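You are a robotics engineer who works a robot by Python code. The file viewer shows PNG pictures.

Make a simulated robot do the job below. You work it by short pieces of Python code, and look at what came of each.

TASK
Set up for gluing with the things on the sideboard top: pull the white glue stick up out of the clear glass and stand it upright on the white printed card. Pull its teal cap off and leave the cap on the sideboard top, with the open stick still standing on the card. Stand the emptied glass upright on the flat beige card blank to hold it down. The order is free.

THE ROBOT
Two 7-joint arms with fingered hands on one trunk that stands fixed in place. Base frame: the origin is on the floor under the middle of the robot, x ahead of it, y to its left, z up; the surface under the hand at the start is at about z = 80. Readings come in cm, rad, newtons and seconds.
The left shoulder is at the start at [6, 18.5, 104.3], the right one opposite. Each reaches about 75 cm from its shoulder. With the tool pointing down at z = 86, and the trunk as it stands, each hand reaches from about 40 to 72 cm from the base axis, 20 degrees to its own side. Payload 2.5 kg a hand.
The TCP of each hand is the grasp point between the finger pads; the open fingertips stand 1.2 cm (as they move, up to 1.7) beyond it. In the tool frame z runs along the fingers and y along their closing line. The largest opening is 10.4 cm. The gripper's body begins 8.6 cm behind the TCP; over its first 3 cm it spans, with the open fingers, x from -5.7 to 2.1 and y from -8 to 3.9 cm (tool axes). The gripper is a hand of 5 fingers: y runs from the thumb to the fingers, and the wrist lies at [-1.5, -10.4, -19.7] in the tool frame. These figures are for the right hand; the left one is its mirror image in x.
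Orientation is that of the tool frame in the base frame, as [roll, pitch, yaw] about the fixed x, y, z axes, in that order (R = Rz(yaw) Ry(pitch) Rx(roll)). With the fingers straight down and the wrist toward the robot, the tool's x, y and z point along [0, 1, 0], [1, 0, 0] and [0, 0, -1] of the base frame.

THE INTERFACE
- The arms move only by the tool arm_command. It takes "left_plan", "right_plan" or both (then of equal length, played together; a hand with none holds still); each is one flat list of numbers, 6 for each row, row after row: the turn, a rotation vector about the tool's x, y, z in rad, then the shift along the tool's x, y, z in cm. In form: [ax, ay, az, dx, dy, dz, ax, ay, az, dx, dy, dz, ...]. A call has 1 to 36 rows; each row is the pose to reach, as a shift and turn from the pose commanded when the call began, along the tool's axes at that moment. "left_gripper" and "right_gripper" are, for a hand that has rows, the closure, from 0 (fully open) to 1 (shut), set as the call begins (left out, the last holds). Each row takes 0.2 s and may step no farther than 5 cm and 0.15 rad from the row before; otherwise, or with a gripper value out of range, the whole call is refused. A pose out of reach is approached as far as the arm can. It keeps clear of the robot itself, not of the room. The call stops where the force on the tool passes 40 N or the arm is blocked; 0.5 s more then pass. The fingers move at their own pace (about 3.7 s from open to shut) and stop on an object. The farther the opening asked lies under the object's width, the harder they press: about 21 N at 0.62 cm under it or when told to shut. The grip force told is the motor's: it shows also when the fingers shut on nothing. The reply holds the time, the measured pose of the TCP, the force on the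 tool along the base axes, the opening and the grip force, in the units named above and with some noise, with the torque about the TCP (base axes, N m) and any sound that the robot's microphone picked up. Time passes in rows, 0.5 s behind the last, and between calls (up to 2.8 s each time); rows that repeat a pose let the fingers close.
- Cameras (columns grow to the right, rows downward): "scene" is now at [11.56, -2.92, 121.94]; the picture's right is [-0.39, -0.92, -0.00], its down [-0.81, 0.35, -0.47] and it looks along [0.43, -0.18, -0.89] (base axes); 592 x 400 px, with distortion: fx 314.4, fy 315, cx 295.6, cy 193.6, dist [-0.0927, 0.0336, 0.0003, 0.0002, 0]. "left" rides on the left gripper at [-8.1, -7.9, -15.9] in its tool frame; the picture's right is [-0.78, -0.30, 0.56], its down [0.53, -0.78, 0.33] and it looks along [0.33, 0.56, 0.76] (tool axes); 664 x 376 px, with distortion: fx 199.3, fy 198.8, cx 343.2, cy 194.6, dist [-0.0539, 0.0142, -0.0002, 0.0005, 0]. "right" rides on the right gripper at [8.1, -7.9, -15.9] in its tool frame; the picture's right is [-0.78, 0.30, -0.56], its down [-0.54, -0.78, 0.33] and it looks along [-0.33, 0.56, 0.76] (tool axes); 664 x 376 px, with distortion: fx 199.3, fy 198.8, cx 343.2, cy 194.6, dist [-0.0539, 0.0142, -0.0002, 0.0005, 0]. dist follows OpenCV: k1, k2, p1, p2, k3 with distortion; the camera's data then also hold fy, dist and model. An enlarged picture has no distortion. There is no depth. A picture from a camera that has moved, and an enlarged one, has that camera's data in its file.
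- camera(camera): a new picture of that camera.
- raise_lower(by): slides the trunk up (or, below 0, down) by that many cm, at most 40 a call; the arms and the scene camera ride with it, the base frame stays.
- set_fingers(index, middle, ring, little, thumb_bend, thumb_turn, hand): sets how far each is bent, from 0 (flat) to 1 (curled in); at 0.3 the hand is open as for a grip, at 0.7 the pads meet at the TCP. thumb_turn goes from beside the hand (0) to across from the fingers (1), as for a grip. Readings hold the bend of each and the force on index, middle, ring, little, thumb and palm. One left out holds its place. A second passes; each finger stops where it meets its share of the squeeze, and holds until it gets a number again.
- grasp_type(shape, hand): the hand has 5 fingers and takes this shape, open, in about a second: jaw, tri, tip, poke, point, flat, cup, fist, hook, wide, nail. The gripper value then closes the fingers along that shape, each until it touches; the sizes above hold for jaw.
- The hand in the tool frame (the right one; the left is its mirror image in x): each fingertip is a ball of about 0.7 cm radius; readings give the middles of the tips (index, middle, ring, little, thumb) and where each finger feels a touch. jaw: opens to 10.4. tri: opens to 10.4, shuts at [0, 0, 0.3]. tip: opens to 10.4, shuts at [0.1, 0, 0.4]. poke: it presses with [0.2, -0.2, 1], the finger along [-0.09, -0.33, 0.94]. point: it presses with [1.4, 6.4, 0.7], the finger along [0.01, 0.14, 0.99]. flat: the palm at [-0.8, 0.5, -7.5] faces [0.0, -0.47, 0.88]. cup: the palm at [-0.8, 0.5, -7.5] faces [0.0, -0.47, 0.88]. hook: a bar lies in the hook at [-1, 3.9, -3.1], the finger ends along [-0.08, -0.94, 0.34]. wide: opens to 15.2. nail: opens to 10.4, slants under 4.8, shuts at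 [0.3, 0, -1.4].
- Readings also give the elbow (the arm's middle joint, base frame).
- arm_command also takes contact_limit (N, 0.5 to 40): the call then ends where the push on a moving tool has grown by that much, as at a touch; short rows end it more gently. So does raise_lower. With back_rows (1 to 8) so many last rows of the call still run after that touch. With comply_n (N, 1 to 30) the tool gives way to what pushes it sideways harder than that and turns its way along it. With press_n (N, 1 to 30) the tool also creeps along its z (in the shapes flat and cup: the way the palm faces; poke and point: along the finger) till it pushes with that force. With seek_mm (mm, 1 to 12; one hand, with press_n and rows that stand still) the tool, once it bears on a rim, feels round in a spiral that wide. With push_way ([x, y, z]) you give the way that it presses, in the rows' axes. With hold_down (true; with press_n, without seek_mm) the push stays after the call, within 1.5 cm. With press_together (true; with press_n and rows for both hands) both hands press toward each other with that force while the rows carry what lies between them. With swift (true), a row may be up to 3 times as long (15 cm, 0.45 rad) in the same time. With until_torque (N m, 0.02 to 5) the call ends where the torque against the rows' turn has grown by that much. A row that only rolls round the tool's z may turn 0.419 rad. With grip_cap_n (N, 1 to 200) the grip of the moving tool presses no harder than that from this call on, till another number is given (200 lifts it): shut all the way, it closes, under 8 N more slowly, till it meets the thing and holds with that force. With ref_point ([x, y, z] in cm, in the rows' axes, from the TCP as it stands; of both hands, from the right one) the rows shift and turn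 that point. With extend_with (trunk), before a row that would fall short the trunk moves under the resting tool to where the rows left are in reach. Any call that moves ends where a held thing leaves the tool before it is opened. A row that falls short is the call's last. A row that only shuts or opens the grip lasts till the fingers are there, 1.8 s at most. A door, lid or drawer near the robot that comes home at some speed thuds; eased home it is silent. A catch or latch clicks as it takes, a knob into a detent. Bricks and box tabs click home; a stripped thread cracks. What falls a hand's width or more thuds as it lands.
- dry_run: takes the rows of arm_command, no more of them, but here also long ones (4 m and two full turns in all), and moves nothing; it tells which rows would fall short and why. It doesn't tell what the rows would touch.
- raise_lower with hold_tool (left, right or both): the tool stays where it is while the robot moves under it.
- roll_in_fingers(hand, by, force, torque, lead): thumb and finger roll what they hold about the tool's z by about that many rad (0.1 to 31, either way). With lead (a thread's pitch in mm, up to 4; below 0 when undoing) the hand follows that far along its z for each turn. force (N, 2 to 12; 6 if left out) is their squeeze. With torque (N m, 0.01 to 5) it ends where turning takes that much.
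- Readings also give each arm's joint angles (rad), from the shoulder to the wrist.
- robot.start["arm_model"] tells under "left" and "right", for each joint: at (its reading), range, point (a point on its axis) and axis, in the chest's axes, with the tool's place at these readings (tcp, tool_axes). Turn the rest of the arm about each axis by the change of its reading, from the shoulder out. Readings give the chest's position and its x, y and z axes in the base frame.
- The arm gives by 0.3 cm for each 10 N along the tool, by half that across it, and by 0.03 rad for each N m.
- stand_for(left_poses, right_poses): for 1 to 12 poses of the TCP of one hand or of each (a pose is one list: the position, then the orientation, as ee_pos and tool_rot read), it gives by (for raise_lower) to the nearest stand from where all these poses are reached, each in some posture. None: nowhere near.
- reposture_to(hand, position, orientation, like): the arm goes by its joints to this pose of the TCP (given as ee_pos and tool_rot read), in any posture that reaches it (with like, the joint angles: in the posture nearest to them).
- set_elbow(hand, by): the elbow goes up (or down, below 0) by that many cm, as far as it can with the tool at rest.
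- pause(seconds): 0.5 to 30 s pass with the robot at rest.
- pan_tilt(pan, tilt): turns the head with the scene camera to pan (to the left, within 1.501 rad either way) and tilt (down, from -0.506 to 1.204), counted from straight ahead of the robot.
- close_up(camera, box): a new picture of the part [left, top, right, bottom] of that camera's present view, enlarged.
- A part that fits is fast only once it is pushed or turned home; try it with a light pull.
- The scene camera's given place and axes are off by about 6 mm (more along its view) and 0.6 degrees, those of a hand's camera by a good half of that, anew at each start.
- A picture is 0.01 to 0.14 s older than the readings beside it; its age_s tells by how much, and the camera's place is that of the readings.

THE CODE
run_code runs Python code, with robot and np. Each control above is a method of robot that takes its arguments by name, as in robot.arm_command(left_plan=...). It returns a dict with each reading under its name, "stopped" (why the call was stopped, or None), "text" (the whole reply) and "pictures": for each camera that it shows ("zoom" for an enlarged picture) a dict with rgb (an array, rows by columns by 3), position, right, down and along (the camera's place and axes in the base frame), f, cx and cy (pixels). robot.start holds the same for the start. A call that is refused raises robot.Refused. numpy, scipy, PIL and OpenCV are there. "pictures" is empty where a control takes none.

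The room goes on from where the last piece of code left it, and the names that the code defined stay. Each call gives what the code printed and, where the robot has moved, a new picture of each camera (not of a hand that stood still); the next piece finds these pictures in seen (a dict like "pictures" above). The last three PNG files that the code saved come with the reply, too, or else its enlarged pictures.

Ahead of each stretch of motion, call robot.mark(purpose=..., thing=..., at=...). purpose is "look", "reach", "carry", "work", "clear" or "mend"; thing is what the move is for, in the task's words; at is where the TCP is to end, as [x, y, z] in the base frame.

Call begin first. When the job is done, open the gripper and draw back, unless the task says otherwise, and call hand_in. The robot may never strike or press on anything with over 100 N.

Request:
begin()

```text
The code runs in /workdir/runs/start0.
time_s: 0.0
left_ee_pos: [52.82, -2.91, 101.16]
left_tool_rot: [-3.14, -0.002, 1.571]
left_force: [0.6, -0.3, 0.3]
left_wrist_torque: [-0.02, 0.02, 0.04]
left_width: 10.36
left_gripper_force: 0.1
left_shape: jaw
left_bend: [0.3, 0.3, 0.3, 0.3, 0.3, 0.97]
left_finger forces: [0.1, 0.0, 0.0, 0.0, 0.0, 0.0]
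left_fingertips: [[-0.6, 5.78, 0.22], [1.05, 5.85, 0.4], [2.81, 5.97, 0.03], [4.33, 5.72, -1.91], [0.07, -5.93, 0.28]]
left_joint angles: [1.782, 0.124, -1.222, 1.29, 1.07, -1.705, 1.056]
left_elbow: [32.13, 20.13, 110.7]
right_ee_pos: [33.02, -42.65, 107.6]
right_tool_rot: [-3.14, 0.0, 1.571]
right_force: [-0.2, -0.6, 0.2]
right_wrist_torque: [0.01, 0.0, 0.01]
right_width: 10.36
right_gripper_force: 0.1
right_shape: jaw
right_bend: [0.3, 0.3, 0.3, 0.3, 0.3, 0.97]
right_finger forces: [0.0, 0.1, 0.1, 0.1, 0.1, 0.1]
right_fingertips: [[0.53, 5.8, 0.23], [-1.05, 5.84, 0.4], [-2.81, 5.84, -0.07], [-4.32, 5.76, -1.89], [0.01, -5.89, 0.19]]
right_joint angles: [0.223, 1.611, 0.714, 1.681, 1.641, -1.854, 0.141]
right_elbow: [6.92, -45.43, 107.05]
trunk travel left (down, up): [-59.8, 25.2]
chest position: [0.33, -0.23, 104.26]
chest axes: [[1.0, 0.0002, -0.0033], [-0.0002, 1.0, 0.0023], [0.0033, -0.0023, 1.0]]
head pan, tilt: [-0.405, 1.082]
at 0 s; pictures: scene, right, left
```

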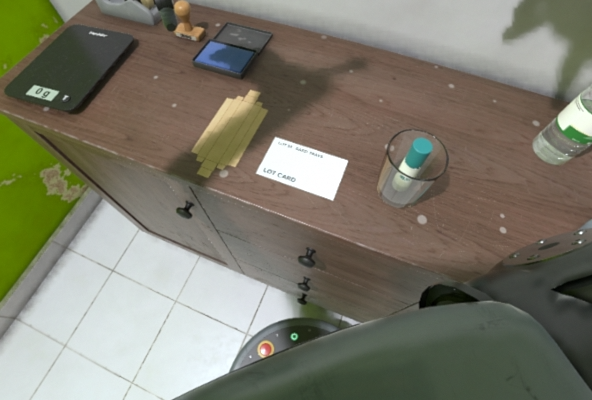

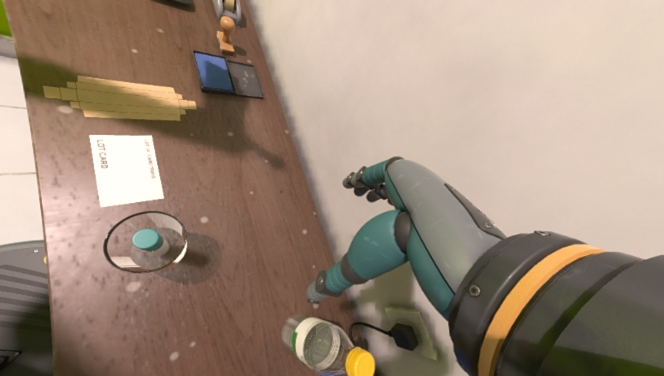

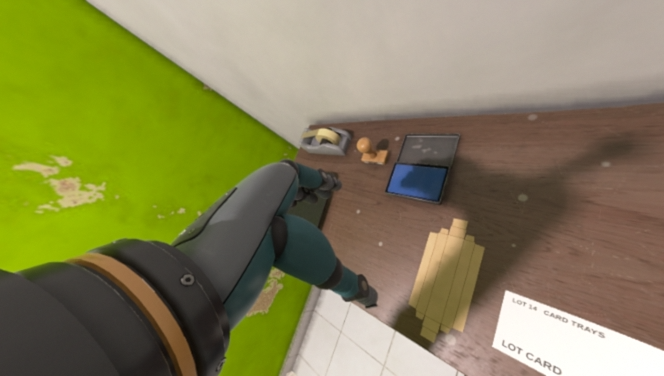

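```python
import json, cv2
from PIL import Image
st=robot.start
print(st.keys())
for k,v in st['pictures'].items():
    print(k,{a:(b if a!='rgb' else b.shape) for a,b in v.items()})
print(json.dumps(st['arm_model'],default=lambda o:o.tolist()))
z1=robot.close_up(camera='scene',box=[350,110,480,220])
print({a:(b if a!='rgb' else b.shape) for a,b in z1['pictures']['zoom'].items()})
z2=robot.close_up(camera='right',box=[80,185,230,300])
z3=robot.close_up(camera='scene',box=[170,70,370,215])
```

```text
dict_keys(['stopped', 'text', 'time_s', 'left_ee_pos', 'left_tool_rot', 'left_force', 'left_wrist_torque', 'left_width', 'left_gripper_force', 'left_shape', 'left_bend', 'left_finger forces', 'left_fingertips', 'left_joint angles', 'left_elbow', 'right_ee_pos', 'right_tool_rot', 'right_force', 'right_wrist_torque', 'right_width', 'right_gripper_force', 'right_shape', 'right_bend', 'right_finger forces', 'right_fingertips', 'right_joint angles', 'right_elbow', 'trunk travel left (down, up)', 'chest position', 'chest axes', 'head pan, tilt', 'pictures', 'arm_model'])
scene {'position': array([ 11.56,  -2.92, 121.94]), 'right': array([-3.945e-01, -9.189e-01, -8.000e-04]), 'down': array([-0.8132,  0.3495, -0.4653]), 'along': array([ 0.4279, -0.1829, -0.8851]), 'f': 314.4, 'cx': 295.6, 'cy': 193.6, 'fy': 315.0, 'dist': array([-0.0927,  0.0336,  0.0003,  0.0002,  0.    ]), 'model': 'radial', 'age_s': 0.03, 'rgb': (400, 592, 3)}
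right {'position': array([ 24.93, -34.62, 123.56]), 'right': array([ 0.298 , -0.7757,  0.5563]), 'down': array([-0.7763, -0.5361, -0.3316]), 'along': array([ 0.5554, -0.3331, -0.762 ]), 'f': 199.3, 'cx': 343.2, 'cy': 194.6, 'fy': 198.8, 'dist': array([-0.0539,  0.0142, -0.0002,  0.0005,  0.    ]), 'model': 'radial', 'age_s': 0.034, 'rgb': (376, 664, 3)}
left {'position': array([ 44.98, -11.18, 116.97]), 'right': array([-0.2947, -0.7765, -0.5571]), 'down': array([-0.7772,  0.5339, -0.3331]), 'along': array([ 0.556 ,  0.3348, -0.7608]), 'f': 199.3, 'cx': 343.2, 'cy': 194.6, 'fy': 198.8, 'dist': array([-0.0539,  0.0142, -0.0002,  0.0005,  0.    ]), 'model': 'radial', 'age_s': 0.016, 'rgb': (376, 664, 3)}
{"left": {"at": [1.78128, 0.12357, -1.22173, 1.28962, 1.06971, -1.70484, 1.05627], "range": [[-1.15192, 2.96706], [-0.40143, 2.56563], [-2.56563, 2.56563], [0.03491, 2.51327], [-2.86234, 2.86234], [-2.00713, 2.00713], [-3.00197, 3.00197]], "point": [[5.66, 12.72, -0.01], [5.66, 18.74, -0.03], [13.51, 19.74, 1.68], [31.92, 20.21, 6.37], [36.28, 13.94, 9.88], [41.62, -0.98, 16.91], [44.96, -0.99, 12.53]], "axis": [[0.0, -1.0, 0.0023], [-0.2122, 0.0022, 0.9772], [-0.9698, -0.1237, -0.2103], [0.2406, -0.3414, -0.9086], [-0.3081, 0.8608, -0.4051], [-0.6917, -0.495, -0.5259], [-0.6062, 0.0021, 0.7953]], "slides": [false, false, false, false, false, false, false], "tcp": [52.18, -2.54, -2.76], "tool_axes": [[-0.0014, 1.0, -0.0036], [1.0, 0.0014, 0.0055], [0.0055, -0.0036, -1.0]]}, "right": {"at": [0.2241, 1.61164, 0.71401, 1.68093, 1.64131, -1.85441, 0.14137], "range": [[-1.15192, 2.96706], [-0.40143, 2.56563], [-2.56563, 2.56563], [0.03491, 2.51327], [-2.86234, 2.86234], [-2.00713, 2.00713], [-3.00197, 3.00197]], "point": [[5.66, -12.24, 0.04], [5.66, -18.26, 0.06], [5.58, -26.36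, 0.4], [6.59, -45.18, 2.81], [11.48, -46.03, 9.58], [21.65, -43.64, 23.42], [24.98, -43.65, 19.05]], "axis": [[0.0, -1.0, 0.0023], [-0.9743, -0.0005, -0.2254], [-0.0092, -0.9991, 0.0421], [-0.8082, 0.0322, 0.588], [0.5863, 0.1382, 0.7982], [0.1123, -0.9897, 0.0889], [0.6062, -0.0026, -0.7953]], "slides": [false, false, false, false, false, false, false], "tcp": [32.2, -42.2, 3.75], "tool_axes": [[-0.0003, 1.0, -0.0036], [1.0, 0.0003, 0.0055], [0.0055, -0.0036, -1.0]]}}
{'position': array([ 11.56,  -2.92, 121.94]), 'right': array([-3.945e-01, -9.189e-01, -8.000e-04]), 'down': array([-0.8132,  0.3495, -0.4653]), 'along': array([ 0.4279, -0.1829, -0.8851]), 'f': 1103.7, 'cx': -135.1, 'cy': 303.5, 'age_s': 0.03, 'rgb': (399, 592, 3)}
at 0 s; pictures: 002_zoom.png, 003_zoom.png, 004_zoom.png
```

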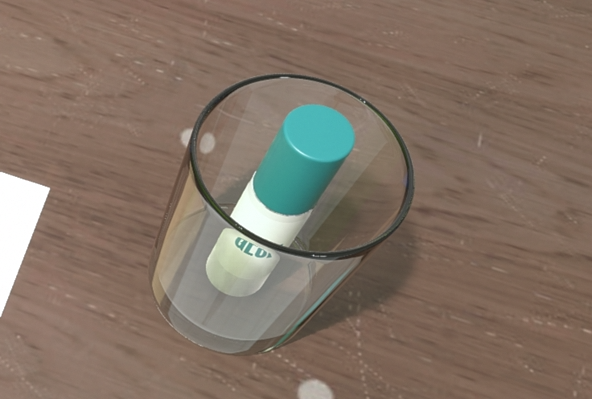

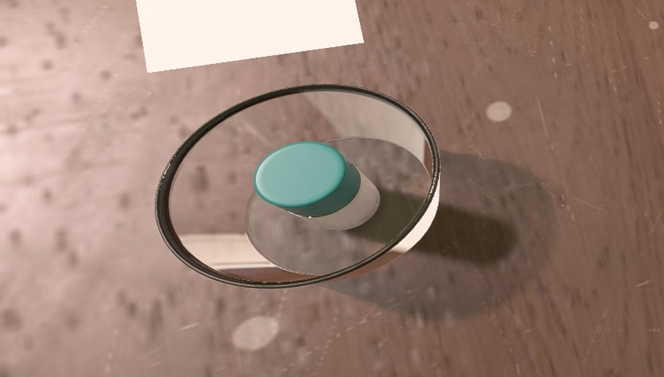

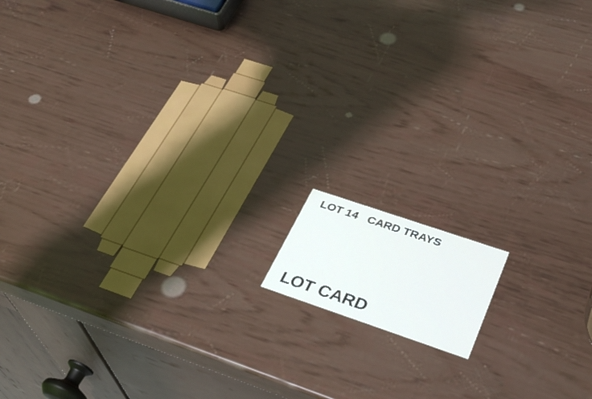

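```python
from scipy.spatial.transform import Rotation as Rot
from scipy.optimize import least_squares
np.set_printoptions(precision=3,suppress=True,linewidth=150)
def ray(p,uv):
    K=np.array([[p['f'],0,p['cx']],[0,p.get('fy',p['f']),p['cy']],[0,0,1]])
    d=np.array(p['dist']) if p.get('dist') is not None else np.zeros(5)
    xy=cv2.undistortPointsIter(np.array([[uv]],float),K,d,None,None,(3,50,1e-9))[0,0] if hasattr(cv2,'undistortPointsIter') else cv2.undistortPoints(np.array([[uv]],float),K,d)[0,0]
    v=xy[0]*p['right']+xy[1]*p['down']+p['along']
    return np.array(p['position']),v/np.linalg.norm(v)
def proj(p,P):
    P=np.atleast_2d(P).astype(float)-p['position']
    x=P@p['right'];y=P@p['down'];z=P@p['along']
    x=x/z;y=y/z
    if p.get('dist') is not None:
        k1,k2,p1,p2,k3=p['dist'];r=x*x+y*y
        s=1+k1*r+k2*r*r+k3*r**3
        x,y=x*s+2*p1*x*y+p2*(r+2*x*x),y*s+p1*(r+2*y*y)+2*p2*x*y
    return np.c_[p['f']*x+p['cx'],p.get('fy',p['f'])*y+p['cy']]
def onz(p,uv,z):
    o,d=ray(p,uv);return o+d*(z-o[2])/d[2]
def tri(obs):
    A=np.zeros((3,3));b=np.zeros(3);rs=[ray(*o) for o in obs]
    for o,d in rs:
        M=np.eye(3)-np.outer(d,d);A+=M;b+=M@o
    P=np.linalg.solve(A,b)
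    return P,[round(float(np.linalg.norm(np.cross(P-o,d))),2) for o,d in rs]
Z1=z1['pictures']['zoom'];Z2=z2['pictures']['zoom'];Z3=z3['pictures']['zoom']
Z4=robot.close_up(camera='right',box=[30,60,290,215])['pictures']['zoom']
Z5=robot.close_up(camera='left',box=[380,205,664,376])['pictures']['zoom']
print('cap top',tri([(Z1,(319,133)),(Z2,(301,175))]))
```

```text
cap top (array([ 26.521, -26.56 ,  90.691]), [0.07, 0.07])
at 0 s; pictures: 005_zoom.png, 006_zoom.png
```

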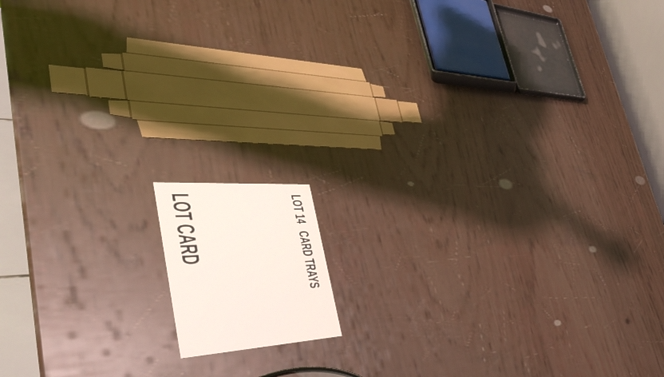

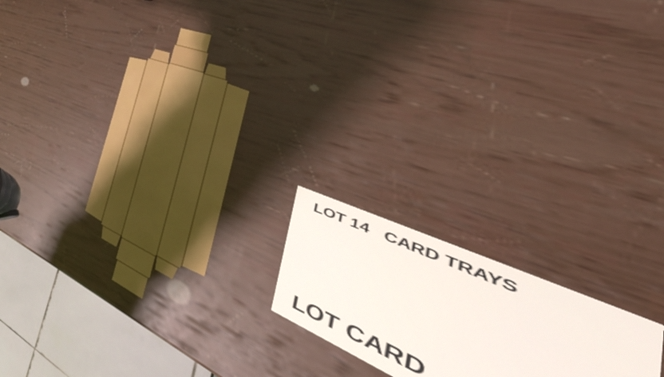

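```python
pts={'cardTL':[(Z3,(313,189)),(Z4,(310,184.5)),(Z5,(298,185.5))],
'cardBL':[(Z3,(261,286.5)),(Z4,(153,182)),(Z5,(271.5,310))],
'cardTR':[(Z3,(509,252.5)),(Z4,(342,335.5))],
'cardBR':[(Z3,(469,358.5)),(Z4,(180.5,358))],
'blank far L':[(Z3,(182,81.5)),(Z4,(362,68)),(Z5,(129.5,57.5))],
'blank far R':[(Z3,(294,116)),(Z4,(381,149)),(Z5,(249,91.5))],
'blank near L':[(Z3,(83,226)),(Z4,(127,38)),(Z5,(86,211))],
'blank near R':[(Z3,(205,268.5)),(Z4,(142,136.5)),(Z5,(205,275.5))],
'dot':[(Z3,(173.5,286.5)),(Z4,(98,120)),(Z5,(178.5,292))],
'dot2':[(Z3,(388,38.5)),(Z4,(505.5,184))],
'dotg1':[(Z1,(316,392)),(Z2,(256,333))],
}
for k,v in pts.items():
    print(k,tri(v), [onz(p,uv,80)[:2] for p,uv in v])
    if len(v)==3: print('    R-L',tri(v[1:]),' S-R',tri(v[:2]))
S0=st['pictures']['scene'];R0=st['pictures']['right'];L0=st['pictures']['left']
for uv in [(0,108),(190,180),(300,222),(440,275)]: print('front edge',onz(S0,uv,80))
for uv in [(200,5),(400,55),(550,97)]: print('back edge',onz(S0,uv,80))
for n,uv in dict(bottle=(555,148),pad=(225,70),scale=(70,110)).items(): print(n,onz(S0,uv,80))
```

```text
cardTL (array([ 42.804, -12.675,  80.011]), [0.1, 0.11, 0.03]) [array([ 42.935, -12.676]), array([ 42.704, -12.741]), array([ 42.806, -12.647])]
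    R-L (array([ 42.789, -12.649,  79.808]), [0.01, 0.01])  S-R (array([ 42.793, -12.694,  80.032]), [0.1, 0.1])
cardBL (array([37.444, -7.304, 79.981]), [0.1, 0.13, 0.04]) [array([37.552, -7.309]), array([37.304, -7.372]), array([37.482, -7.278])]
    R-L (array([37.402, -7.228, 79.728]), [0.03, 0.03])  S-R (array([37.391, -7.339, 80.064]), [0.11, 0.11])
cardTR (array([ 33.892, -21.669,  79.979]), [0.08, 0.08]) [array([ 33.961, -21.64 ]), array([ 33.816, -21.713])]
cardBR (array([ 28.497, -16.346,  80.018]), [0.09, 0.09]) [array([ 28.592, -16.324]), array([ 28.418, -16.382])]
blank far L (array([54.475, -7.892, 80.204]), [0.05, 0.08, 0.04]) [array([54.754, -7.915]), array([54.514, -7.782]), array([54.567, -7.889])]
    R-L (array([54.501, -7.864, 80.087]), [0.05, 0.05])  S-R (array([54.405, -7.898, 80.259]), [0.06, 0.06])
blank far R (array([ 48.71 , -13.665,  80.157]), [0.08, 0.11, 0.04]) [array([ 48.956, -13.717]), array([ 48.667, -13.622]), array([ 48.765, -13.672])]
    R-L (array([ 48.725, -13.64 ,  79.975]), [0.05, 0.05])  S-R (array([ 48.638, -13.676,  80.23 ]), [0.09, 0.09])
blank near L (array([45.58 ,  1.056, 80.049]), [0.17, 0.21, 0.09]) [array([45.831,  1.121]), array([45.366,  1.023]), array([45.651,  1.018])]
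    R-L (array([45.583,  1.201, 79.677]), [0.1, 0.1])  S-R (array([45.464,  1.03 , 80.179]), [0.18, 0.18])
blank near R (array([39.843, -4.723, 80.035]), [0.13, 0.18, 0.07]) [array([40.017, -4.707]), array([39.668, -4.739]), array([39.903, -4.739])]
    R-L (array([39.806, -4.636, 79.75 ]), [0.08, 0.08])  S-R (array([39.748, -4.748, 80.161]), [0.14, 0.14])
dot (array([39.422, -2.652, 79.962]), [0.14, 0.18, 0.05]) [array([39.56 , -2.639]), array([39.221, -2.753]), array([39.48 , -2.651])]
    R-L (array([39.381, -2.522, 79.618]), [0.06, 0.06])  S-R (array([39.34 , -2.696, 80.075]), [0.15, 0.15])
dot2 (array([ 52.611, -22.098,  80.238]), [0.09, 0.09]) [array([ 52.967, -22.199]), array([ 52.66 , -22.077])]
dotg1 (array([ 20.644, -27.082,  79.97 ]), [0.09, 0.09]) [array([ 20.716, -27.03 ]), array([ 20.567, -27.12 ])]
front edge [70.832 32.714 80.   ]
front edge [40.539  2.6   80.   ]
front edge [ 27.349 -10.35   80.   ]
front edge [ 12.688 -24.655  80.   ]
back edge [ 86.148 -10.667  80.   ]
back edge [ 52.625 -43.567  80.   ]
back edge [ 31.785 -64.673  80.   ]
bottle [ 22.324 -56.234  80.   ]
pad [62.169 -9.664 80.   ]
scale [64.403 19.925 80.   ]
at 0 s; pictures: none, as the robot has not moved
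```

```python
Z6=robot.close_up(camera='scene',box=[355,125,475,212])['pictures']['zoom']
Z7=robot.close_up(camera='right',box=[90,206,205,278])['pictures']['zoom']
def big(p,name,s=2,grid=50):
    im=cv2.resize(p['rgb'],None,fx=s,fy=s,interpolation=cv2.INTER_CUBIC).copy()
    Image.fromarray(im).save(name)
big(Z6,'a.png');big(Z7,'b.png')
```

```text
at 0 s; pictures: a.png, b.png
```

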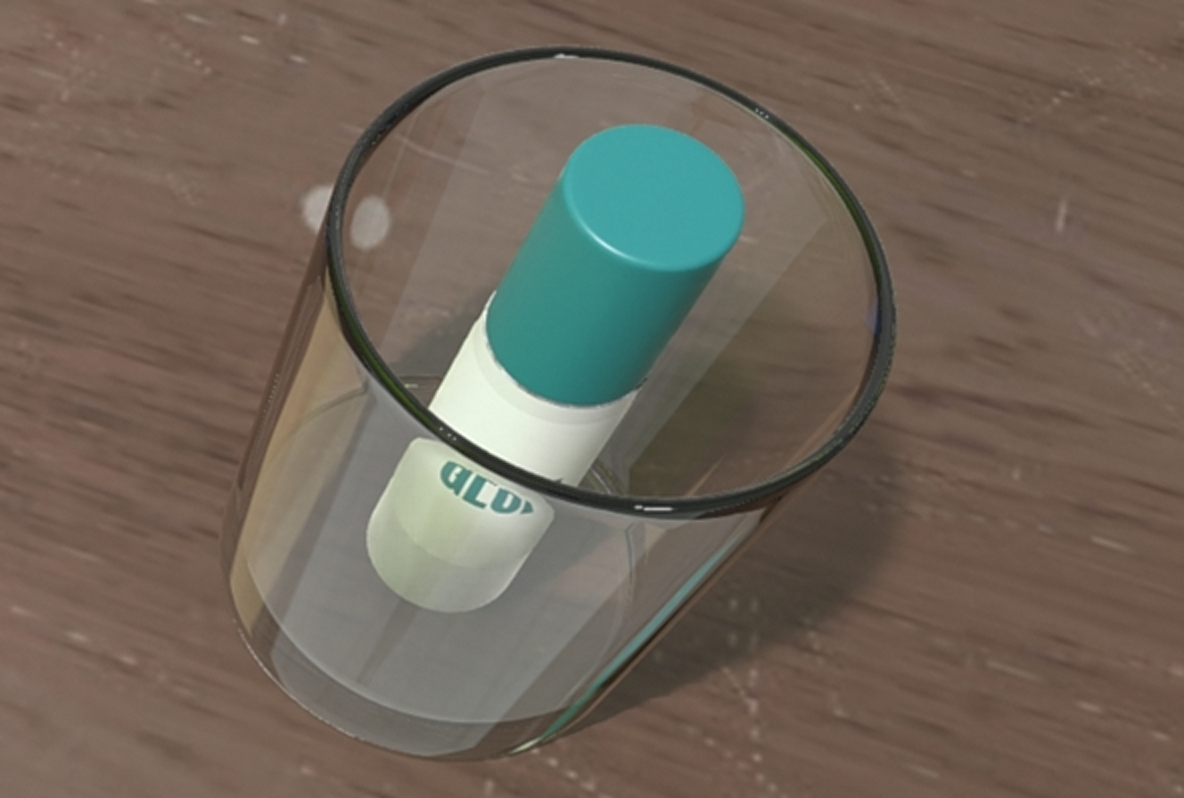

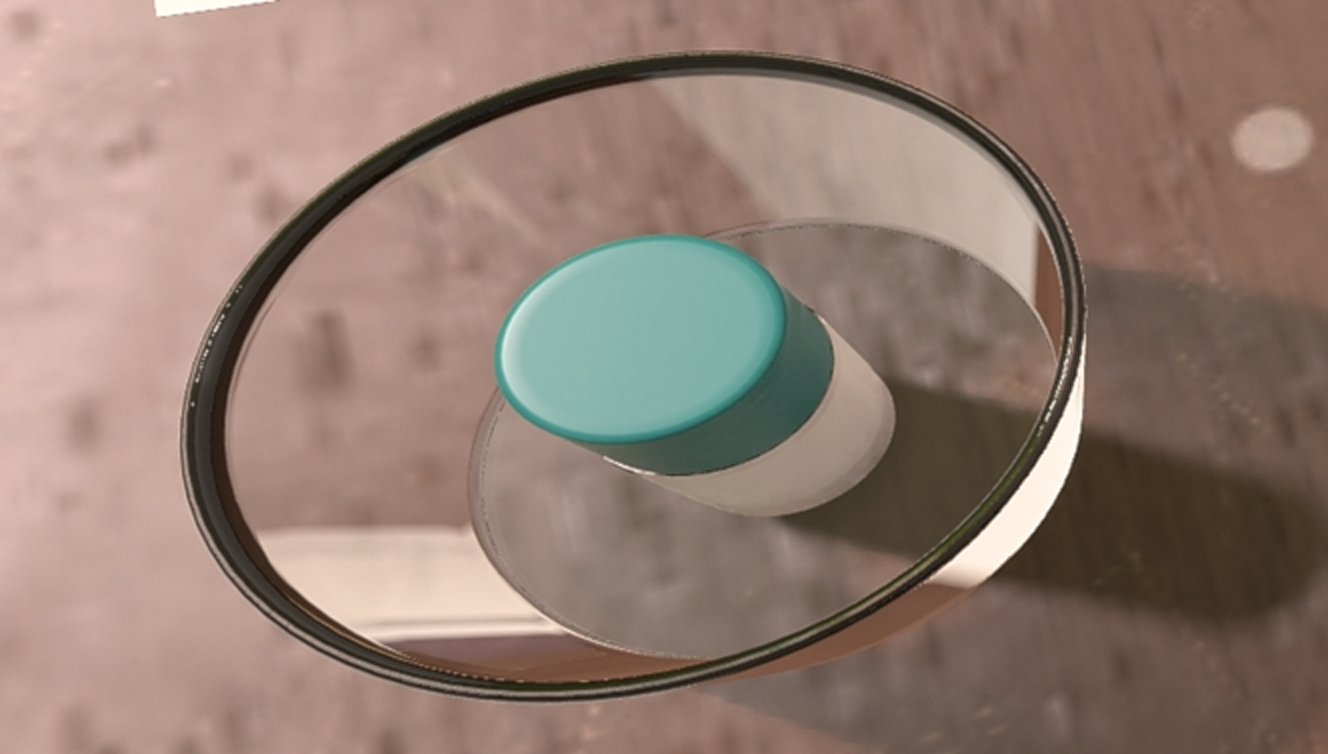

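```python
def h(l,s=2): return [((u+.5)/s-.5,(v+.5)/s-.5) for u,v in l]
def fitc(sets,x0,fix={}):
    def full(x):
        x=list(x)
        for k,v in fix.items(): x[k]=v
        return x
    def res(x):
        x=full(x)
        return [np.linalg.norm(onz(p,uv,x[2])[:2]-x[:2])-x[3] for p,l in sets for uv in l]
    r=least_squares(res,x0);return np.array(full(r.x)),np.abs(r.fun).max()
rimS=h([(565,45),(450,66),(365,130),(326,240),(345,335),(430,437),(540,494),(660,517),(770,500),(860,430),(896,320),(870,215),(780,116),(680,65)])
rimR=h([(720,50),(560,72),(400,140),(260,255),(180,440),(230,580),(380,677),(550,702),(750,672),(920,585),(1050,440),(1086,300),(1040,180),(900,80)])
print('rim',fitc([(Z6,rimS),(Z7,rimR)],[26,-26,89,4]))
capS=h([(645,124),(590,138),(562,180),(582,232),(660,272),(720,256),(745,210),(715,150)])
capR=h([(665,233),(560,265),(495,355),(530,420),(620,444),(730,408),(787,320),(750,255)])
print('cap',fitc([(Z6,capS),(Z7,capR)],[26,-26,90,1.3]))
cbS=h([(487,325),(500,365),(540,397),(590,406),(630,393)])
cbR=h([(833,355),(815,410),(760,455),(680,475),(822,320)])
print('capbottom',fitc([(Z6,cbS),(Z7,cbR)],[26,-26,87,1.3]))
sbR=h([(896,415),(870,470),(810,508),(760,516),(885,380)])
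print('stickbottom',fitc([(Z7,sbR)],[26,-26,81,1.3],{2:80.8}))
gbS=h([(222,560),(240,630),(300,703),(380,745),(460,760),(540,745)])
print('glass base',fitc([(Z6,gbS)],[26,-26,80,3],{2:80}))
giR=h([(820,222),(930,240),(1020,300),(480,480),(510,570),(590,635),(680,660),(495,410)])
print('glass inner',fitc([(Z7,giR)],[26,-26,80,3],{2:80.8}))
```

```text
rim (array([ 26.552, -26.552,  88.97 ,   4.012]), np.float64(0.09826794385139603))
cap (array([ 26.551, -26.546,  90.723,   1.231]), np.float64(0.058659903223250875))
capbottom (array([ 26.547, -26.535,  87.355,   1.25 ]), np.float64(0.06095468020414141))
stickbottom (array([ 26.536, -26.428,  80.8  ,   1.293]), np.float64(0.006140065430033204))
glass base (array([ 26.59 , -26.562,  80.   ,   3.51 ]), np.float64(0.021350987797097876))
glass inner (array([ 26.513, -26.478,  80.8  ,   3.286]), np.float64(0.04567889035391559))
at 0 s; pictures: none, as the robot has not moved
```

```python
from scipy.spatial.transform import Slerp
from scipy.interpolate import CubicSpline, PchipInterpolator
def Rdown(phi):
    a=np.radians(phi);y=np.array([np.cos(a),np.sin(a),0]);z=np.array([0,0,-1.]);return np.c_[np.cross(y,z),y,z]
def Rside(head,th):
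    a=np.radians(head);t=np.radians(th)
    z=np.array([np.cos(a)*np.cos(t),np.sin(a)*np.cos(t),-np.sin(t)]);y=np.array([-np.sin(a),np.cos(a),0]);return np.c_[np.cross(y,z),y,z]
def eul(R): return list(Rot.from_matrix(R).as_euler('xyz'))
def meas(r,hd): return np.array(r[hd+'_ee_pos'],float),Rot.from_euler('xyz',r[hd+'_tool_rot']).as_matrix()
cmd={hd:meas(st,hd) for hd in('left','right')}
def rel(base,poses):
    p0,R0_=base;out=[]
    for p,R in poses: out+=list(Rot.from_matrix(R0_.T@R).as_rotvec())+list(R0_.T@(np.array(p,float)-p0))
    return [float(v) for v in out]
def path(base,wps,n=None,v=3.0,w=0.11):
    P=np.array([base[0]]+[p for p,_ in wps],float);Rs=Rot.from_matrix([base[1]]+[R for _,R in wps])
    d=np.maximum(np.linalg.norm(np.diff(P,axis=0),axis=1)/v,(Rs[:-1].inv()*Rs[1:]).magnitude()/w)+1e-6
    s=np.r_[0,np.cumsum(d)]
    if n is None: n=int(max(3,np.ceil(s[-1]*1.25)+1))
    t=(np.arange(n)+.5)/n;vel=np.minimum(1,np.minimum(t,1-t)/0.2);u=np.cumsum(vel)/vel.sum()*s[-1];u=np.minimum(u,s[-1])
    f=PchipInterpolator(s,P);sl=Slerp(s,Rs)
    return [(f(x),sl(x).as_matrix()) for x in u]
def show(r,hands=('left','right')):
    print('t',r.get('time_s'),'stopped',r.get('stopped'))
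    for hd in hands:
        print(' ',hd,{k[len(hd)+1:]:(np.array(v).tolist() if not isinstance(v,(str,dict)) else v) for k,v in r.items() if k.startswith(hd+'_')})
    print('  other',{k:v for k,v in r.items() if not k.startswith(('left_','right_')) and k not in('text','pictures','time_s','stopped','chest axes')})
def go(left=None,right=None,**kw):
    global last
    a={}
    if left: a['left_plan']=rel(cmd['left'],left)
    if right: a['right_plan']=rel(cmd['right'],right)
    r=robot.arm_command(**a,**kw);last=r
    for hd,pl in(('left',left),('right',right)):
        if pl: cmd[hd]=(np.array(pl[-1][0],float),pl[-1][1]) if not r['stopped'] else meas(r,hd)
    print(r['text']);return r
G=np.array([26.55,-26.55]);CARD=np.array([35.65,-14.5]);BL=np.array([47.15,-6.3])
for phi in(45,60,75):
    R=Rdown(phi)
    ps=[([*G,96],R),([*G,89.6],R),([*G,101],R),([*CARD,99],R),([*CARD,88.8],R),([*CARD,95],R),([39,-27,82.3],R),([*G,94],R),([*G,87],R),([*G,100],R),([*BL,100],R),([*BL,87],R)]
    print(phi,robot.dry_run(right_plan=rel(cmd['right'],ps))['text'])
for hd in(-90,-105,-120,-135):
    R=Rside(hd,27);T=np.array([*CARD,84.6])
    print(hd,robot.dry_run(left_plan=rel(cmd['left'],[(T-9*R[:,2],R),(T,R),(T-25*R[:,2],R)]))['text'])
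r=robot.camera(camera='scene');print(r['text'],r.keys())
```

```text
45 every row is in reach
right fingertips at the last pose, as now bent (base frame): [[50.6, -1.7, 86.8], [51.9, -2.8, 86.7], [53.1, -4.0, 87.1], [54.0, -5.2, 89.0], [42.8, -10.4, 86.9]]
60 every row is in reach
right fingertips at the last pose, as now bent (base frame): [[49.3, -0.9, 86.8], [50.8, -1.7, 86.7], [52.3, -2.5, 87.1], [53.5, -3.4, 89.0], [44.0, -11.3, 86.9]]
75 every row is in reach
right fingertips at the last pose, as now bent (base frame): [[47.9, -0.5, 86.8], [49.5, -0.8, 86.7], [51.2, -1.3, 87.1], [52.6, -1.8, 89.0], [45.4, -11.9, 86.9]]
-90 left hand would fall short: row 3 (row 3: joint 4 at its end (1 is at the shoulder); short by 10.1 cm and 0.0 rad; another posture of the arm reaches the last pose; with extend_with the robot looks for a place from which the rows are in reach)
left fingertips at the last pose, as now bent (base frame): [[41.3, 7.2, 96.4], [41.4, 7.9, 94.8], [41.5, 9.0, 93.5], [41.2, 11.4, 93.0], [29.6, 7.6, 95.9]]
-105 every row is in reach
left fingertips at the last pose, as now bent (base frame): [[46.8, 5.0, 96.4], [47.0, 5.6, 94.8], [47.4, 6.7, 93.5], [47.8, 9.1, 93.0], [35.6, 8.4, 95.9]]
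-120 every row is in reach
left fingertips at the last pose, as now bent (base frame): [[51.4, 1.4, 96.4], [51.9, 2.0, 94.8], [52.5, 2.9, 93.5], [53.4, 5.1, 93.0], [41.5, 7.6, 95.9]]
-135 every row is in reach
left fingertips at the last pose, as now bent (base frame): [[55.0, -3.2, 96.4], [55.6, -2.8, 94.8], [56.4, -2.1, 93.5], [57.9, -0.2, 93.0], [47.0, 5.3, 95.9]]
taken dict_keys(['stopped', 'text', 'taken', 'pictures'])
at 0 s; pictures: scene
```

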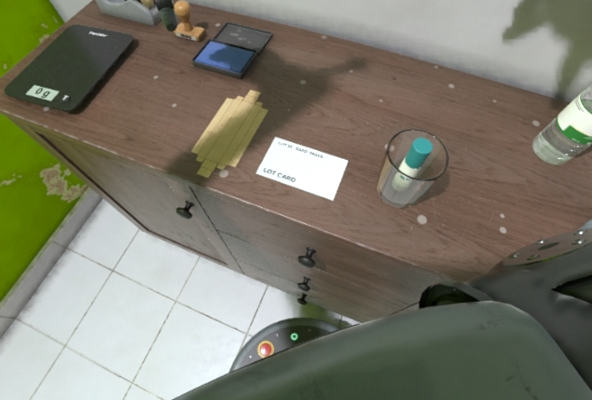

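```python
RR=Rdown(60)
tgt=np.array([*G,93.3])+0.2*RR[:,0]
robot.mark(purpose='reach',thing='white glue stick',at=[float(tgt[0]),float(tgt[1]),89.7])
r=robot.grasp_type(shape='tri',hand='right');print(r['text'])
pl=path(cmd['right'],[([tgt[0]+0.6,tgt[1]-1.6,98.5],Rdown(52)),(tgt,RR)]);print(len(pl))
r=go(right=pl,right_gripper=0.6)
```

```text
time_s: 0.9
left_ee_pos: [52.84, -2.95, 101.18]
left_tool_rot: [-3.14, -0.002, 1.571]
left_force: [0.2, -0.5, 0.3]
left_wrist_torque: [0.01, 0.01, -0.01]
left_width: 10.36
left_gripper_force: 0.1
left_shape: jaw
left_bend: [0.3, 0.3, 0.3, 0.3, 0.3, 0.97]
left_finger forces: [0.0, 0.0, 0.0, 0.0, 0.0, 0.1]
left_fingertips: [[-0.6, 5.78, 0.22], [1.05, 5.85, 0.4], [2.81, 5.97, 0.03], [4.33, 5.72, -1.91], [0.07, -5.93, 0.28]]
left_joint angles: [1.782, 0.12, -1.222, 1.285, 1.07, -1.705, 1.054]
left_elbow: [32.25, 19.89, 110.79]
right_ee_pos: [33.02, -42.68, 107.59]
right_tool_rot: [-3.14, 0.0, 1.571]
right_force: [-0.3, -0.1, 1.0]
right_wrist_torque: [-0.02, 0.01, 0.02]
right_width: 10.24
right_gripper_force: 0.0
right_shape: tri
right_bend: [0.31, 0.3, 0.92, 0.92, 0.3, 0.97]
right_finger forces: [0.0, 0.0, 0.0, 0.0, 0.0, 0.0]
right_fingertips: [[0.81, 5.8, 0.31], [-0.9, 5.91, 0.45], [-2.53, -0.76, -4.99], [-3.56, -1.02, -5.52], [0.01, -5.89, 0.19]]
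right_joint angles: [0.223, 1.613, 0.712, 1.679, 1.642, -1.854, 0.141]
right_elbow: [6.92, -45.43, 107.05]
trunk travel left (down, up): [-59.8, 25.2]
chest position: [0.33, -0.23, 104.26]
chest axes: [[1.0, 0.0, -0.0032], [0.0001, 1.0, 0.0023], [0.0032, -0.0023, 1.0]]
head pan, tilt: [-0.405, 1.082]
14
time_s: 4.8
left_ee_pos: [52.82, -2.88, 101.15]
left_tool_rot: [-3.14, -0.002, 1.571]
left_force: [0.5, 0.3, 0.4]
left_wrist_torque: [0.01, 0.02, 0.03]
left_width: 10.36
left_gripper_force: 0.1
left_shape: jaw
left_bend: [0.3, 0.3, 0.3, 0.3, 0.3, 0.97]
left_finger forces: [0.0, 0.0, 0.0, 0.1, 0.0, 0.0]
left_fingertips: [[-0.6, 5.78, 0.22], [1.05, 5.85, 0.4], [2.81, 5.97, 0.03], [4.33, 5.72, -1.91], [0.07, -5.93, 0.28]]
left_joint angles: [1.78, 0.122, -1.223, 1.288, 1.068, -1.705, 1.056]
left_elbow: [32.25, 19.89, 110.79]
right_ee_pos: [26.17, -26.32, 93.47]
right_tool_rot: [-3.14, -0.001, 2.617]
right_force: [-0.5, -0.6, -0.4]
right_wrist_torque: [-0.01, -0.03, 0.0]
right_width: 4.08
right_gripper_force: 0.1
right_shape: tri
right_bend: [0.54, 0.54, 0.95, 0.96, 0.54, 1.0]
right_finger forces: [0.1, 0.0, 0.0, 0.0, 0.1, 0.0]
right_fingertips: [[0.8, 2.79, 0.32], [-0.9, 2.73, 0.42], [-2.51, -0.68, -5.5], [-3.57, -0.79, -6.18], [-0.01, -2.92, 0.28]]
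right_joint angles: [-0.059, 1.134, 0.82, 2.295, 1.99, -1.808, -0.311]
right_elbow: [6.94, -43.7, 94.26]
right joints allow a turn about the tool's z of: [0.524, -2.967]
trunk travel left (down, up): [-59.8, 25.2]
chest position: [0.25, -0.21, 104.35]
chest axes: [[1.0, 0.0, -0.0032], [0.0, 1.0, 0.0018], [0.0032, -0.0018, 1.0]]
head pan, tilt: [-0.405, 1.082]
at 5 s; pictures: scene, right
```

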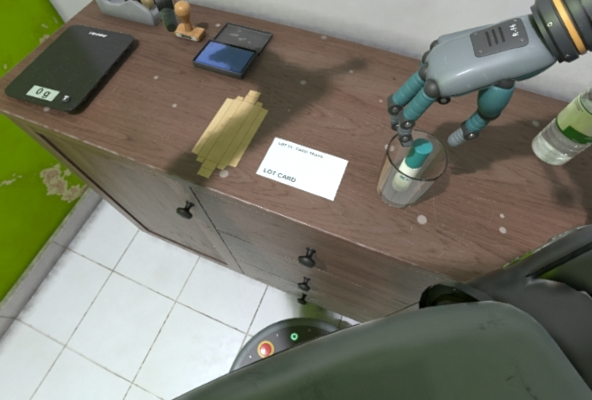

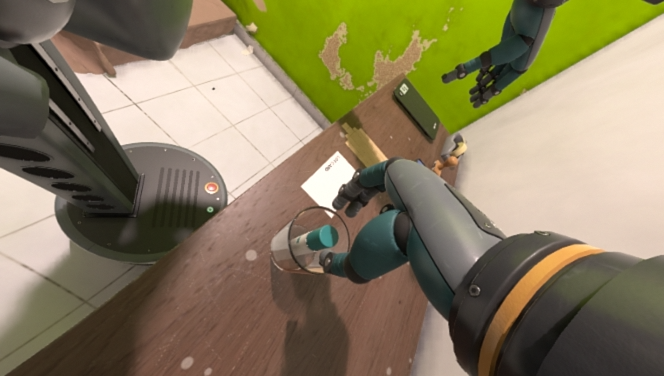

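```python
def circ(c,r,z,n=48): 
    a=np.linspace(0,2*np.pi,n,endpoint=False);return np.c_[c[0]+r*np.cos(a),c[1]+r*np.sin(a),np.full(n,z)]
def tips(r,hd):
    p,R=meas(r,hd);return p+np.array(r[hd+'_fingertips'])@R.T
def over(p,name,sets,s=2):
    im=cv2.resize(p['rgb'],None,fx=s,fy=s,interpolation=cv2.INTER_CUBIC).copy()
    for P,col,rad in sets:
        for u,v in proj(p,P):
            if abs(u)<5000 and abs(v)<5000: cv2.circle(im,(int(round((u+.5)*s-.5)),int(round((v+.5)*s-.5))),rad,col,-1)
    Image.fromarray(im).save(name)
def zoom(c,b): return robot.close_up(camera=c,box=b)['pictures']['zoom']
A=zoom('scene',[345,90,505,210]);B=zoom('right',[235,180,415,285])
sets=[(circ(G,1.25,90.72),(255,0,0),1),(circ(G,4.0,88.97),(255,255,0),1),(tips(last,'right'),(255,0,255),3)]
over(A,'a.png',sets);over(B,'b.png',sets)
```

```text
at 5 s; pictures: a.png, b.png
```

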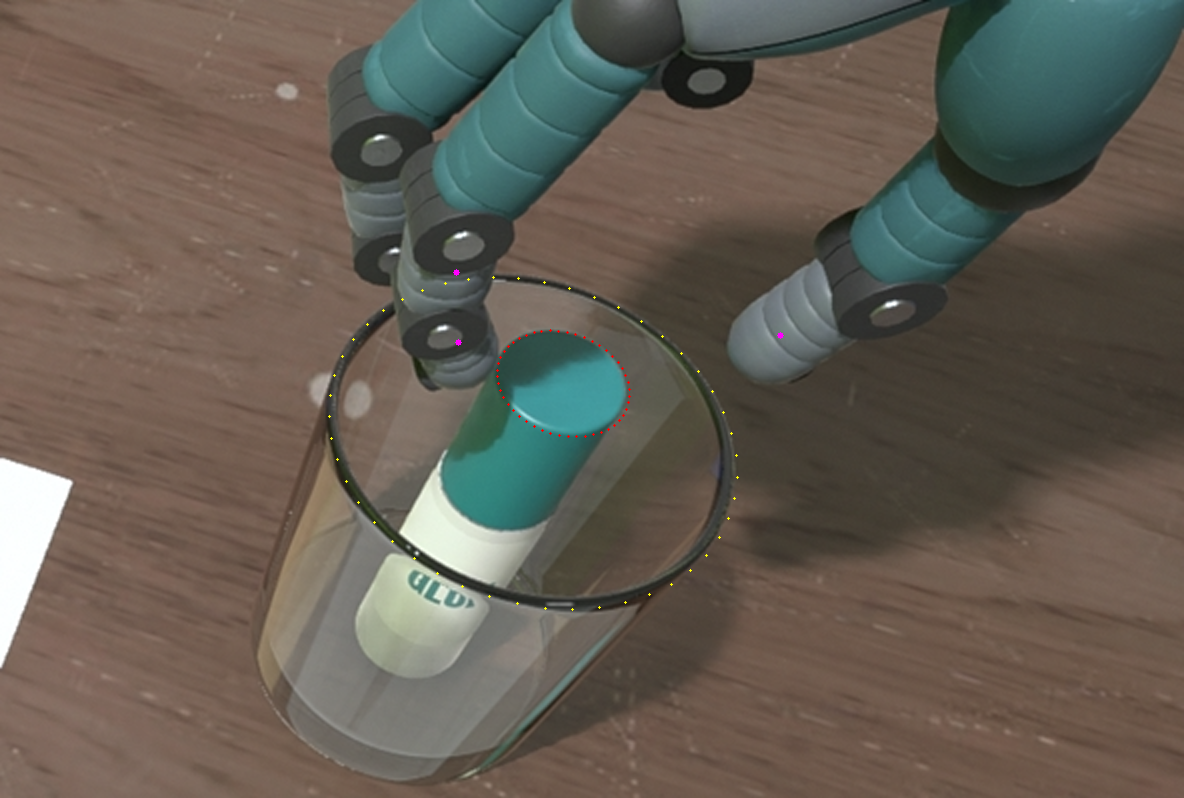

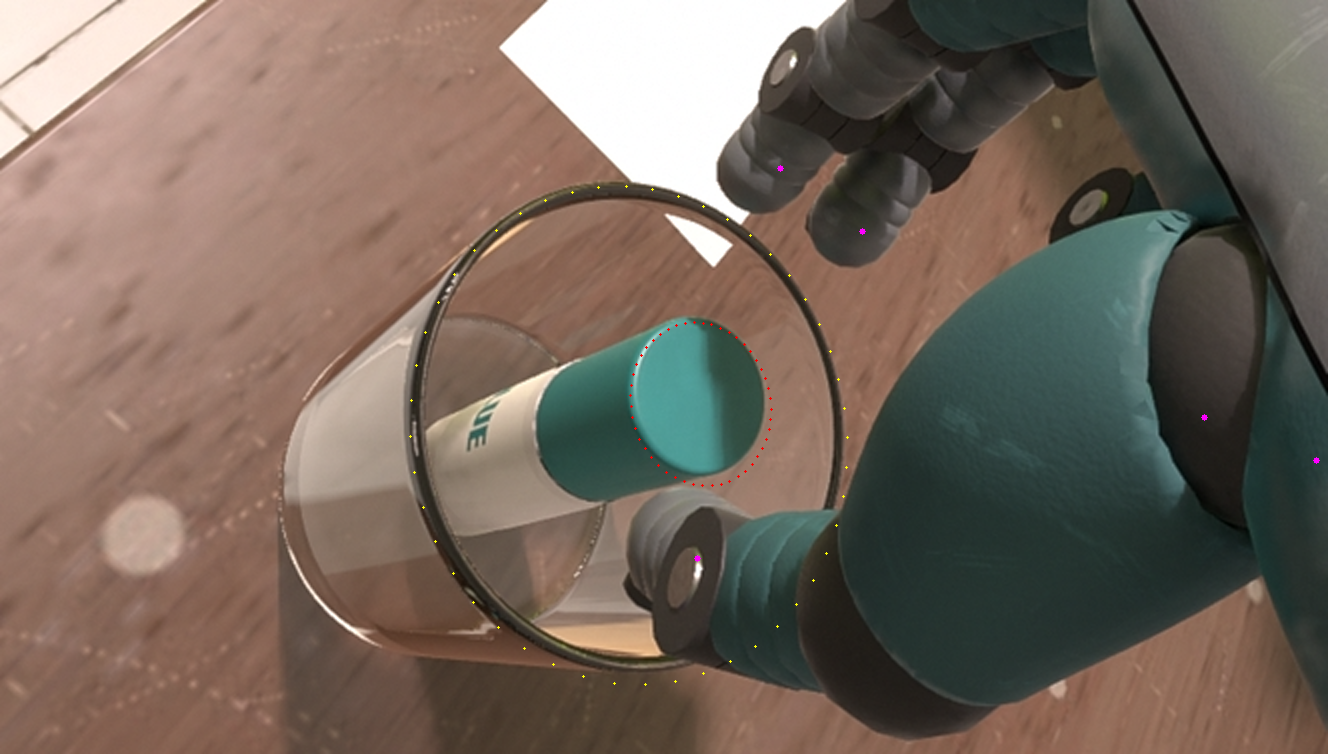

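```python
def brief(r,hands):
    print('t',r['time_s'],'stopped:',r['stopped'])
    for l in r['text'].split('\n'):
        if l.startswith(tuple(hands)) or not l.startswith(('left','right','time_s','chest axes','head','trunk')): print('  ',l)
def go(left=None,right=None,both=False,**kw):
    global last
    a={}
    if left: a['left_plan']=rel(cmd['left'],left)
    if right: a['right_plan']=rel(cmd['right'],right)
    r=robot.arm_command(**a,**kw);last=r
    for hd,pl in(('left',left),('right',right)):
        if pl: cmd[hd]=(np.array(pl[-1][0],float),pl[-1][1]) if not r['stopped'] else meas(r,hd)
    brief(r,[hd for hd,pl in(('left',left),('right',right)) if pl or both]);return r
cmd['right']=(meas(last,'right')[0],RR)
T=np.array([26.55,-26.47,89.7])
r=go(right=path(cmd['right'],[(T,RR)],n=6),right_gripper=0.65,contact_limit=4)
if not r['stopped'] and np.linalg.norm(meas(r,'right')[0]-T)<0.3:
    r=go(right=[(T,RR)]*2,right_gripper=1.0)
```

```text
t 6.8 stopped: None
   right_ee_pos: [26.6, -26.54, 89.52]
   right_tool_rot: [-3.14, 0.0, 2.617]
   right_force: [0.1, -0.6, 0.8]
   right_wrist_torque: [0.04, 0.01, 0.02]
   right_width: 3.71
   right_gripper_force: 0.1
   right_shape: tri
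   right_bend: [0.56, 0.57, 0.95, 0.96, 0.55, 1.0]
   right_finger forces: [0.0, 1.0, 0.0, 0.1, 0.0, 0.1]
   right_fingertips: [[0.86, 2.57, 0.35], [-0.92, 2.58, 0.28], [-2.51, -0.68, -5.5], [-3.67, -0.77, -6.15], [-0.04, -2.54, 0.34]]
   right_touch: [-, [-0.89, 3.44, 0.47], -, -, -]
   right_joint angles: [-0.204, 1.04, 0.822, 2.327, 1.871, -1.759, -0.421]
   right_elbow: [5.12, -42.45, 92.08]
   right joints allow a turn about the tool's z of: [0.349, -3.142]
   chest position: [0.24, -0.21, 104.38]
t 8.7 stopped: None
   right_ee_pos: [26.61, -26.54, 89.51]
   right_tool_rot: [-3.14, 0.0, 2.617]
   right_force: [-0.2, 0.9, 0.2]
   right_mean force: [0.0, -0.29, 0.38]
   right_wrist_torque: [0.06, -0.03, -0.03]
   right_width: 1.67
   right_gripper_force: 16.8
   right_shape: tri
   right_bend: [0.65, 0.65, 0.99, 1.0, 0.62, 1.0]
   right_finger forces: [7.4, 6.7, 0.1, 0.0, 13.9, 0.1]
   right_fingertips: [[0.94, 1.29, 0.41], [-0.86, 1.36, 0.28], [-2.54, -0.8, -6.16], [-3.62, -0.79, -6.81], [0.01, -1.81, 0.29]]
   right_touch: [[0.6, 0.95, 0.4], [-0.69, 0.95, 0.26], -, -, [-0.03, -1.23, 0.2]]
   right_joint angles: [-0.204, 1.04, 0.822, 2.328, 1.871, -1.759, -0.421]
   right_elbow: [5.12, -42.45, 92.08]
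   right joints allow a turn about the tool's z of: [0.349, -3.142]
   chest position: [0.24, -0.21, 104.37]
at 9 s; pictures: scene, right
```

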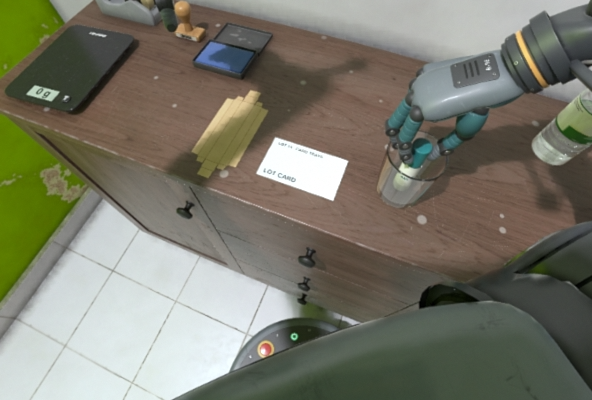

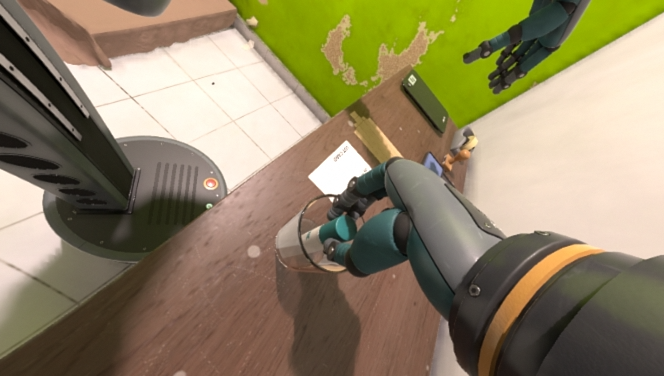

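```python
A=zoom('scene',[345,100,505,220]);B=zoom('right',[250,175,430,280])
sets=[(circ(G,1.25,90.72),(255,0,0),1),(circ(G,1.25,87.35),(255,0,0),1),(circ(G,4.0,88.97),(255,255,0),1),(tips(last,'right'),(255,0,255),3)]
over(A,'a.png',sets);over(B,'b.png',sets)
```

```text
at 9 s; pictures: a.png, b.png
```

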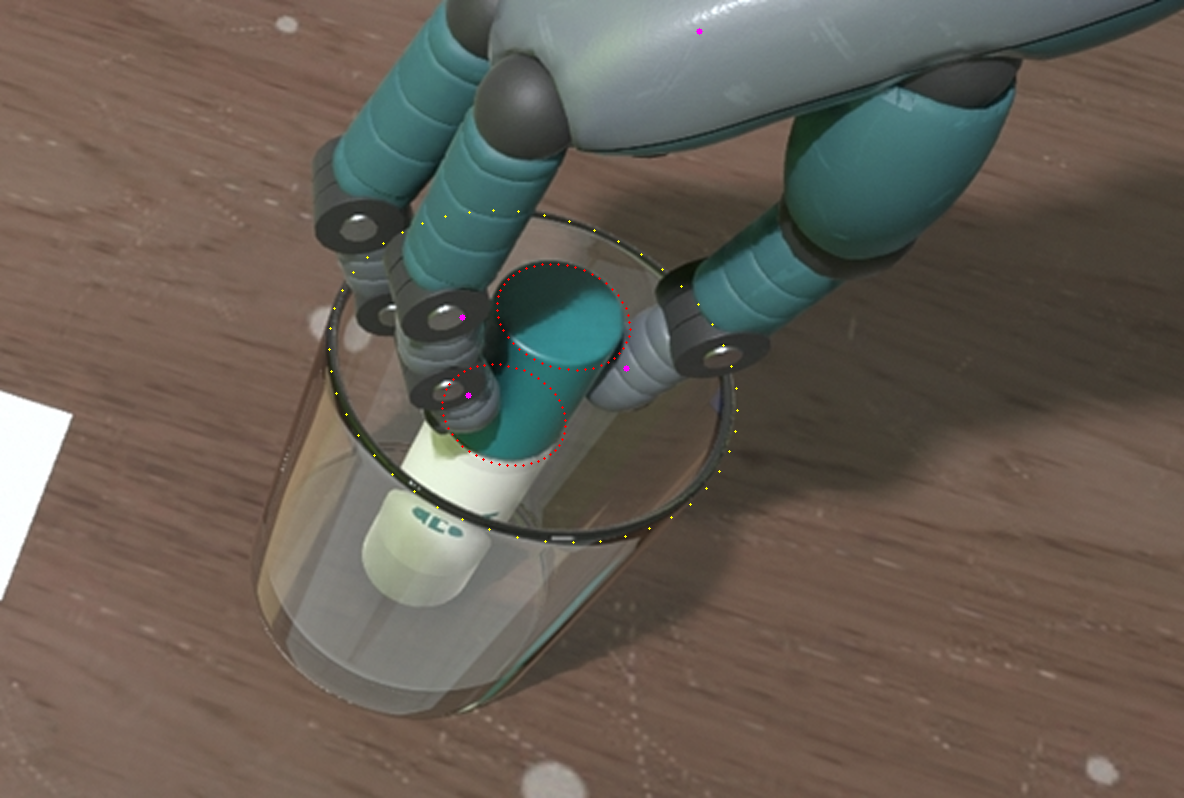

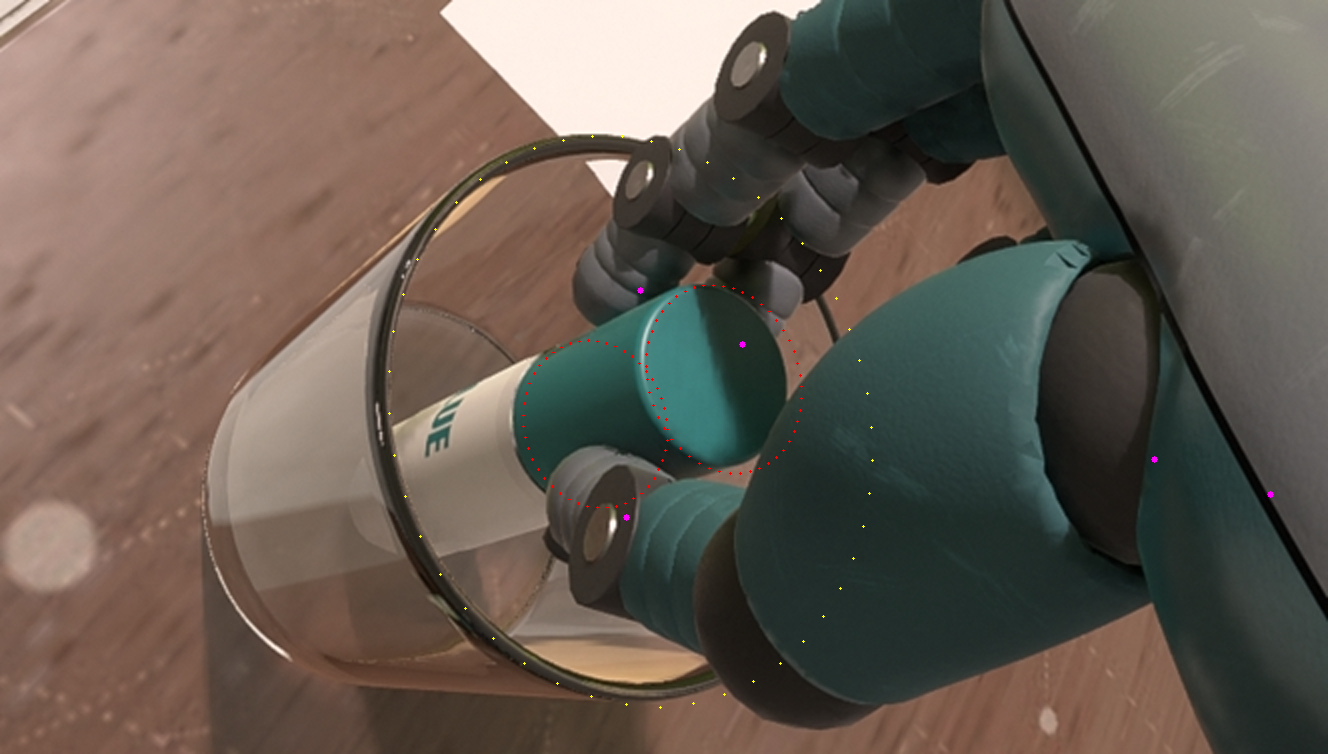

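```python
robot.mark(purpose='carry',thing='white glue stick',at=[35.65,-14.4,88.7])
T0=cmd['right'][0].copy();C=np.array([35.65,-14.35]);dv=C-T0[:2]
wps=[([*T0[:2],95],RR),([*T0[:2],99],RR),([*(T0[:2]+0.2*dv),100.6],RR),([*(T0[:2]+0.5*dv),99.9],RR),([*(T0[:2]+0.9*dv),95.5],RR),([*C,90.6],RR)]
pl=path(cmd['right'],wps,v=2.2);print(len(pl))
r=go(right=pl)
A=zoom('scene',[245,85,405,205]);B=zoom('right',[250,175,430,280])
pc=meas(r,'right')[0]
sets=[(circ(pc,1.25,pc[2]+1.2),(255,0,0),1),(circ(pc,1.25,pc[2]-2.16),(255,0,0),1),(circ(pc,1.25,pc[2]-8.7),(255,0,0),1),(tips(last,'right'),(255,0,255),3)]
over(A,'a.png',sets);over(B,'b.png',sets)
```

```text
19
t 13.0 stopped: None
   right_ee_pos: [35.62, -14.37, 90.65]
   right_tool_rot: [-3.14, -0.001, 2.617]
   right_force: [0.4, -0.5, -0.3]
   right_wrist_torque: [0.01, -0.01, 0.0]
   right_width: 1.5
   right_gripper_force: 20.9
   right_shape: tri
   right_bend: [0.65, 0.65, 1.0, 1.0, 0.62, 1.0]
   right_finger forces: [9.7, 10.9, 0.0, 0.1, 19.3, 0.0]
   right_fingertips: [[0.94, 1.29, 0.41], [-0.94, 1.61, 0.4], [-2.47, -0.48, -6.51], [-3.65, -0.55, -7.02], [-0.07, -1.69, 0.23]]
   right_touch: [[0.57, 1.02, 0.39], [-0.74, 1.09, 0.37], -, -, [0.09, -1.23, 0.26]]
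   right_joint angles: [-0.515, 2.032, 0.618, 2.232, 2.068, -0.74, -0.246]
   right_elbow: [13.76, -42.22, 114.91]
   right joints allow a turn about the tool's z of: [1.92, -1.92]
   chest position: [0.41, -0.25, 104.25]
at 13 s; pictures: scene, right, a.png, b.png
```

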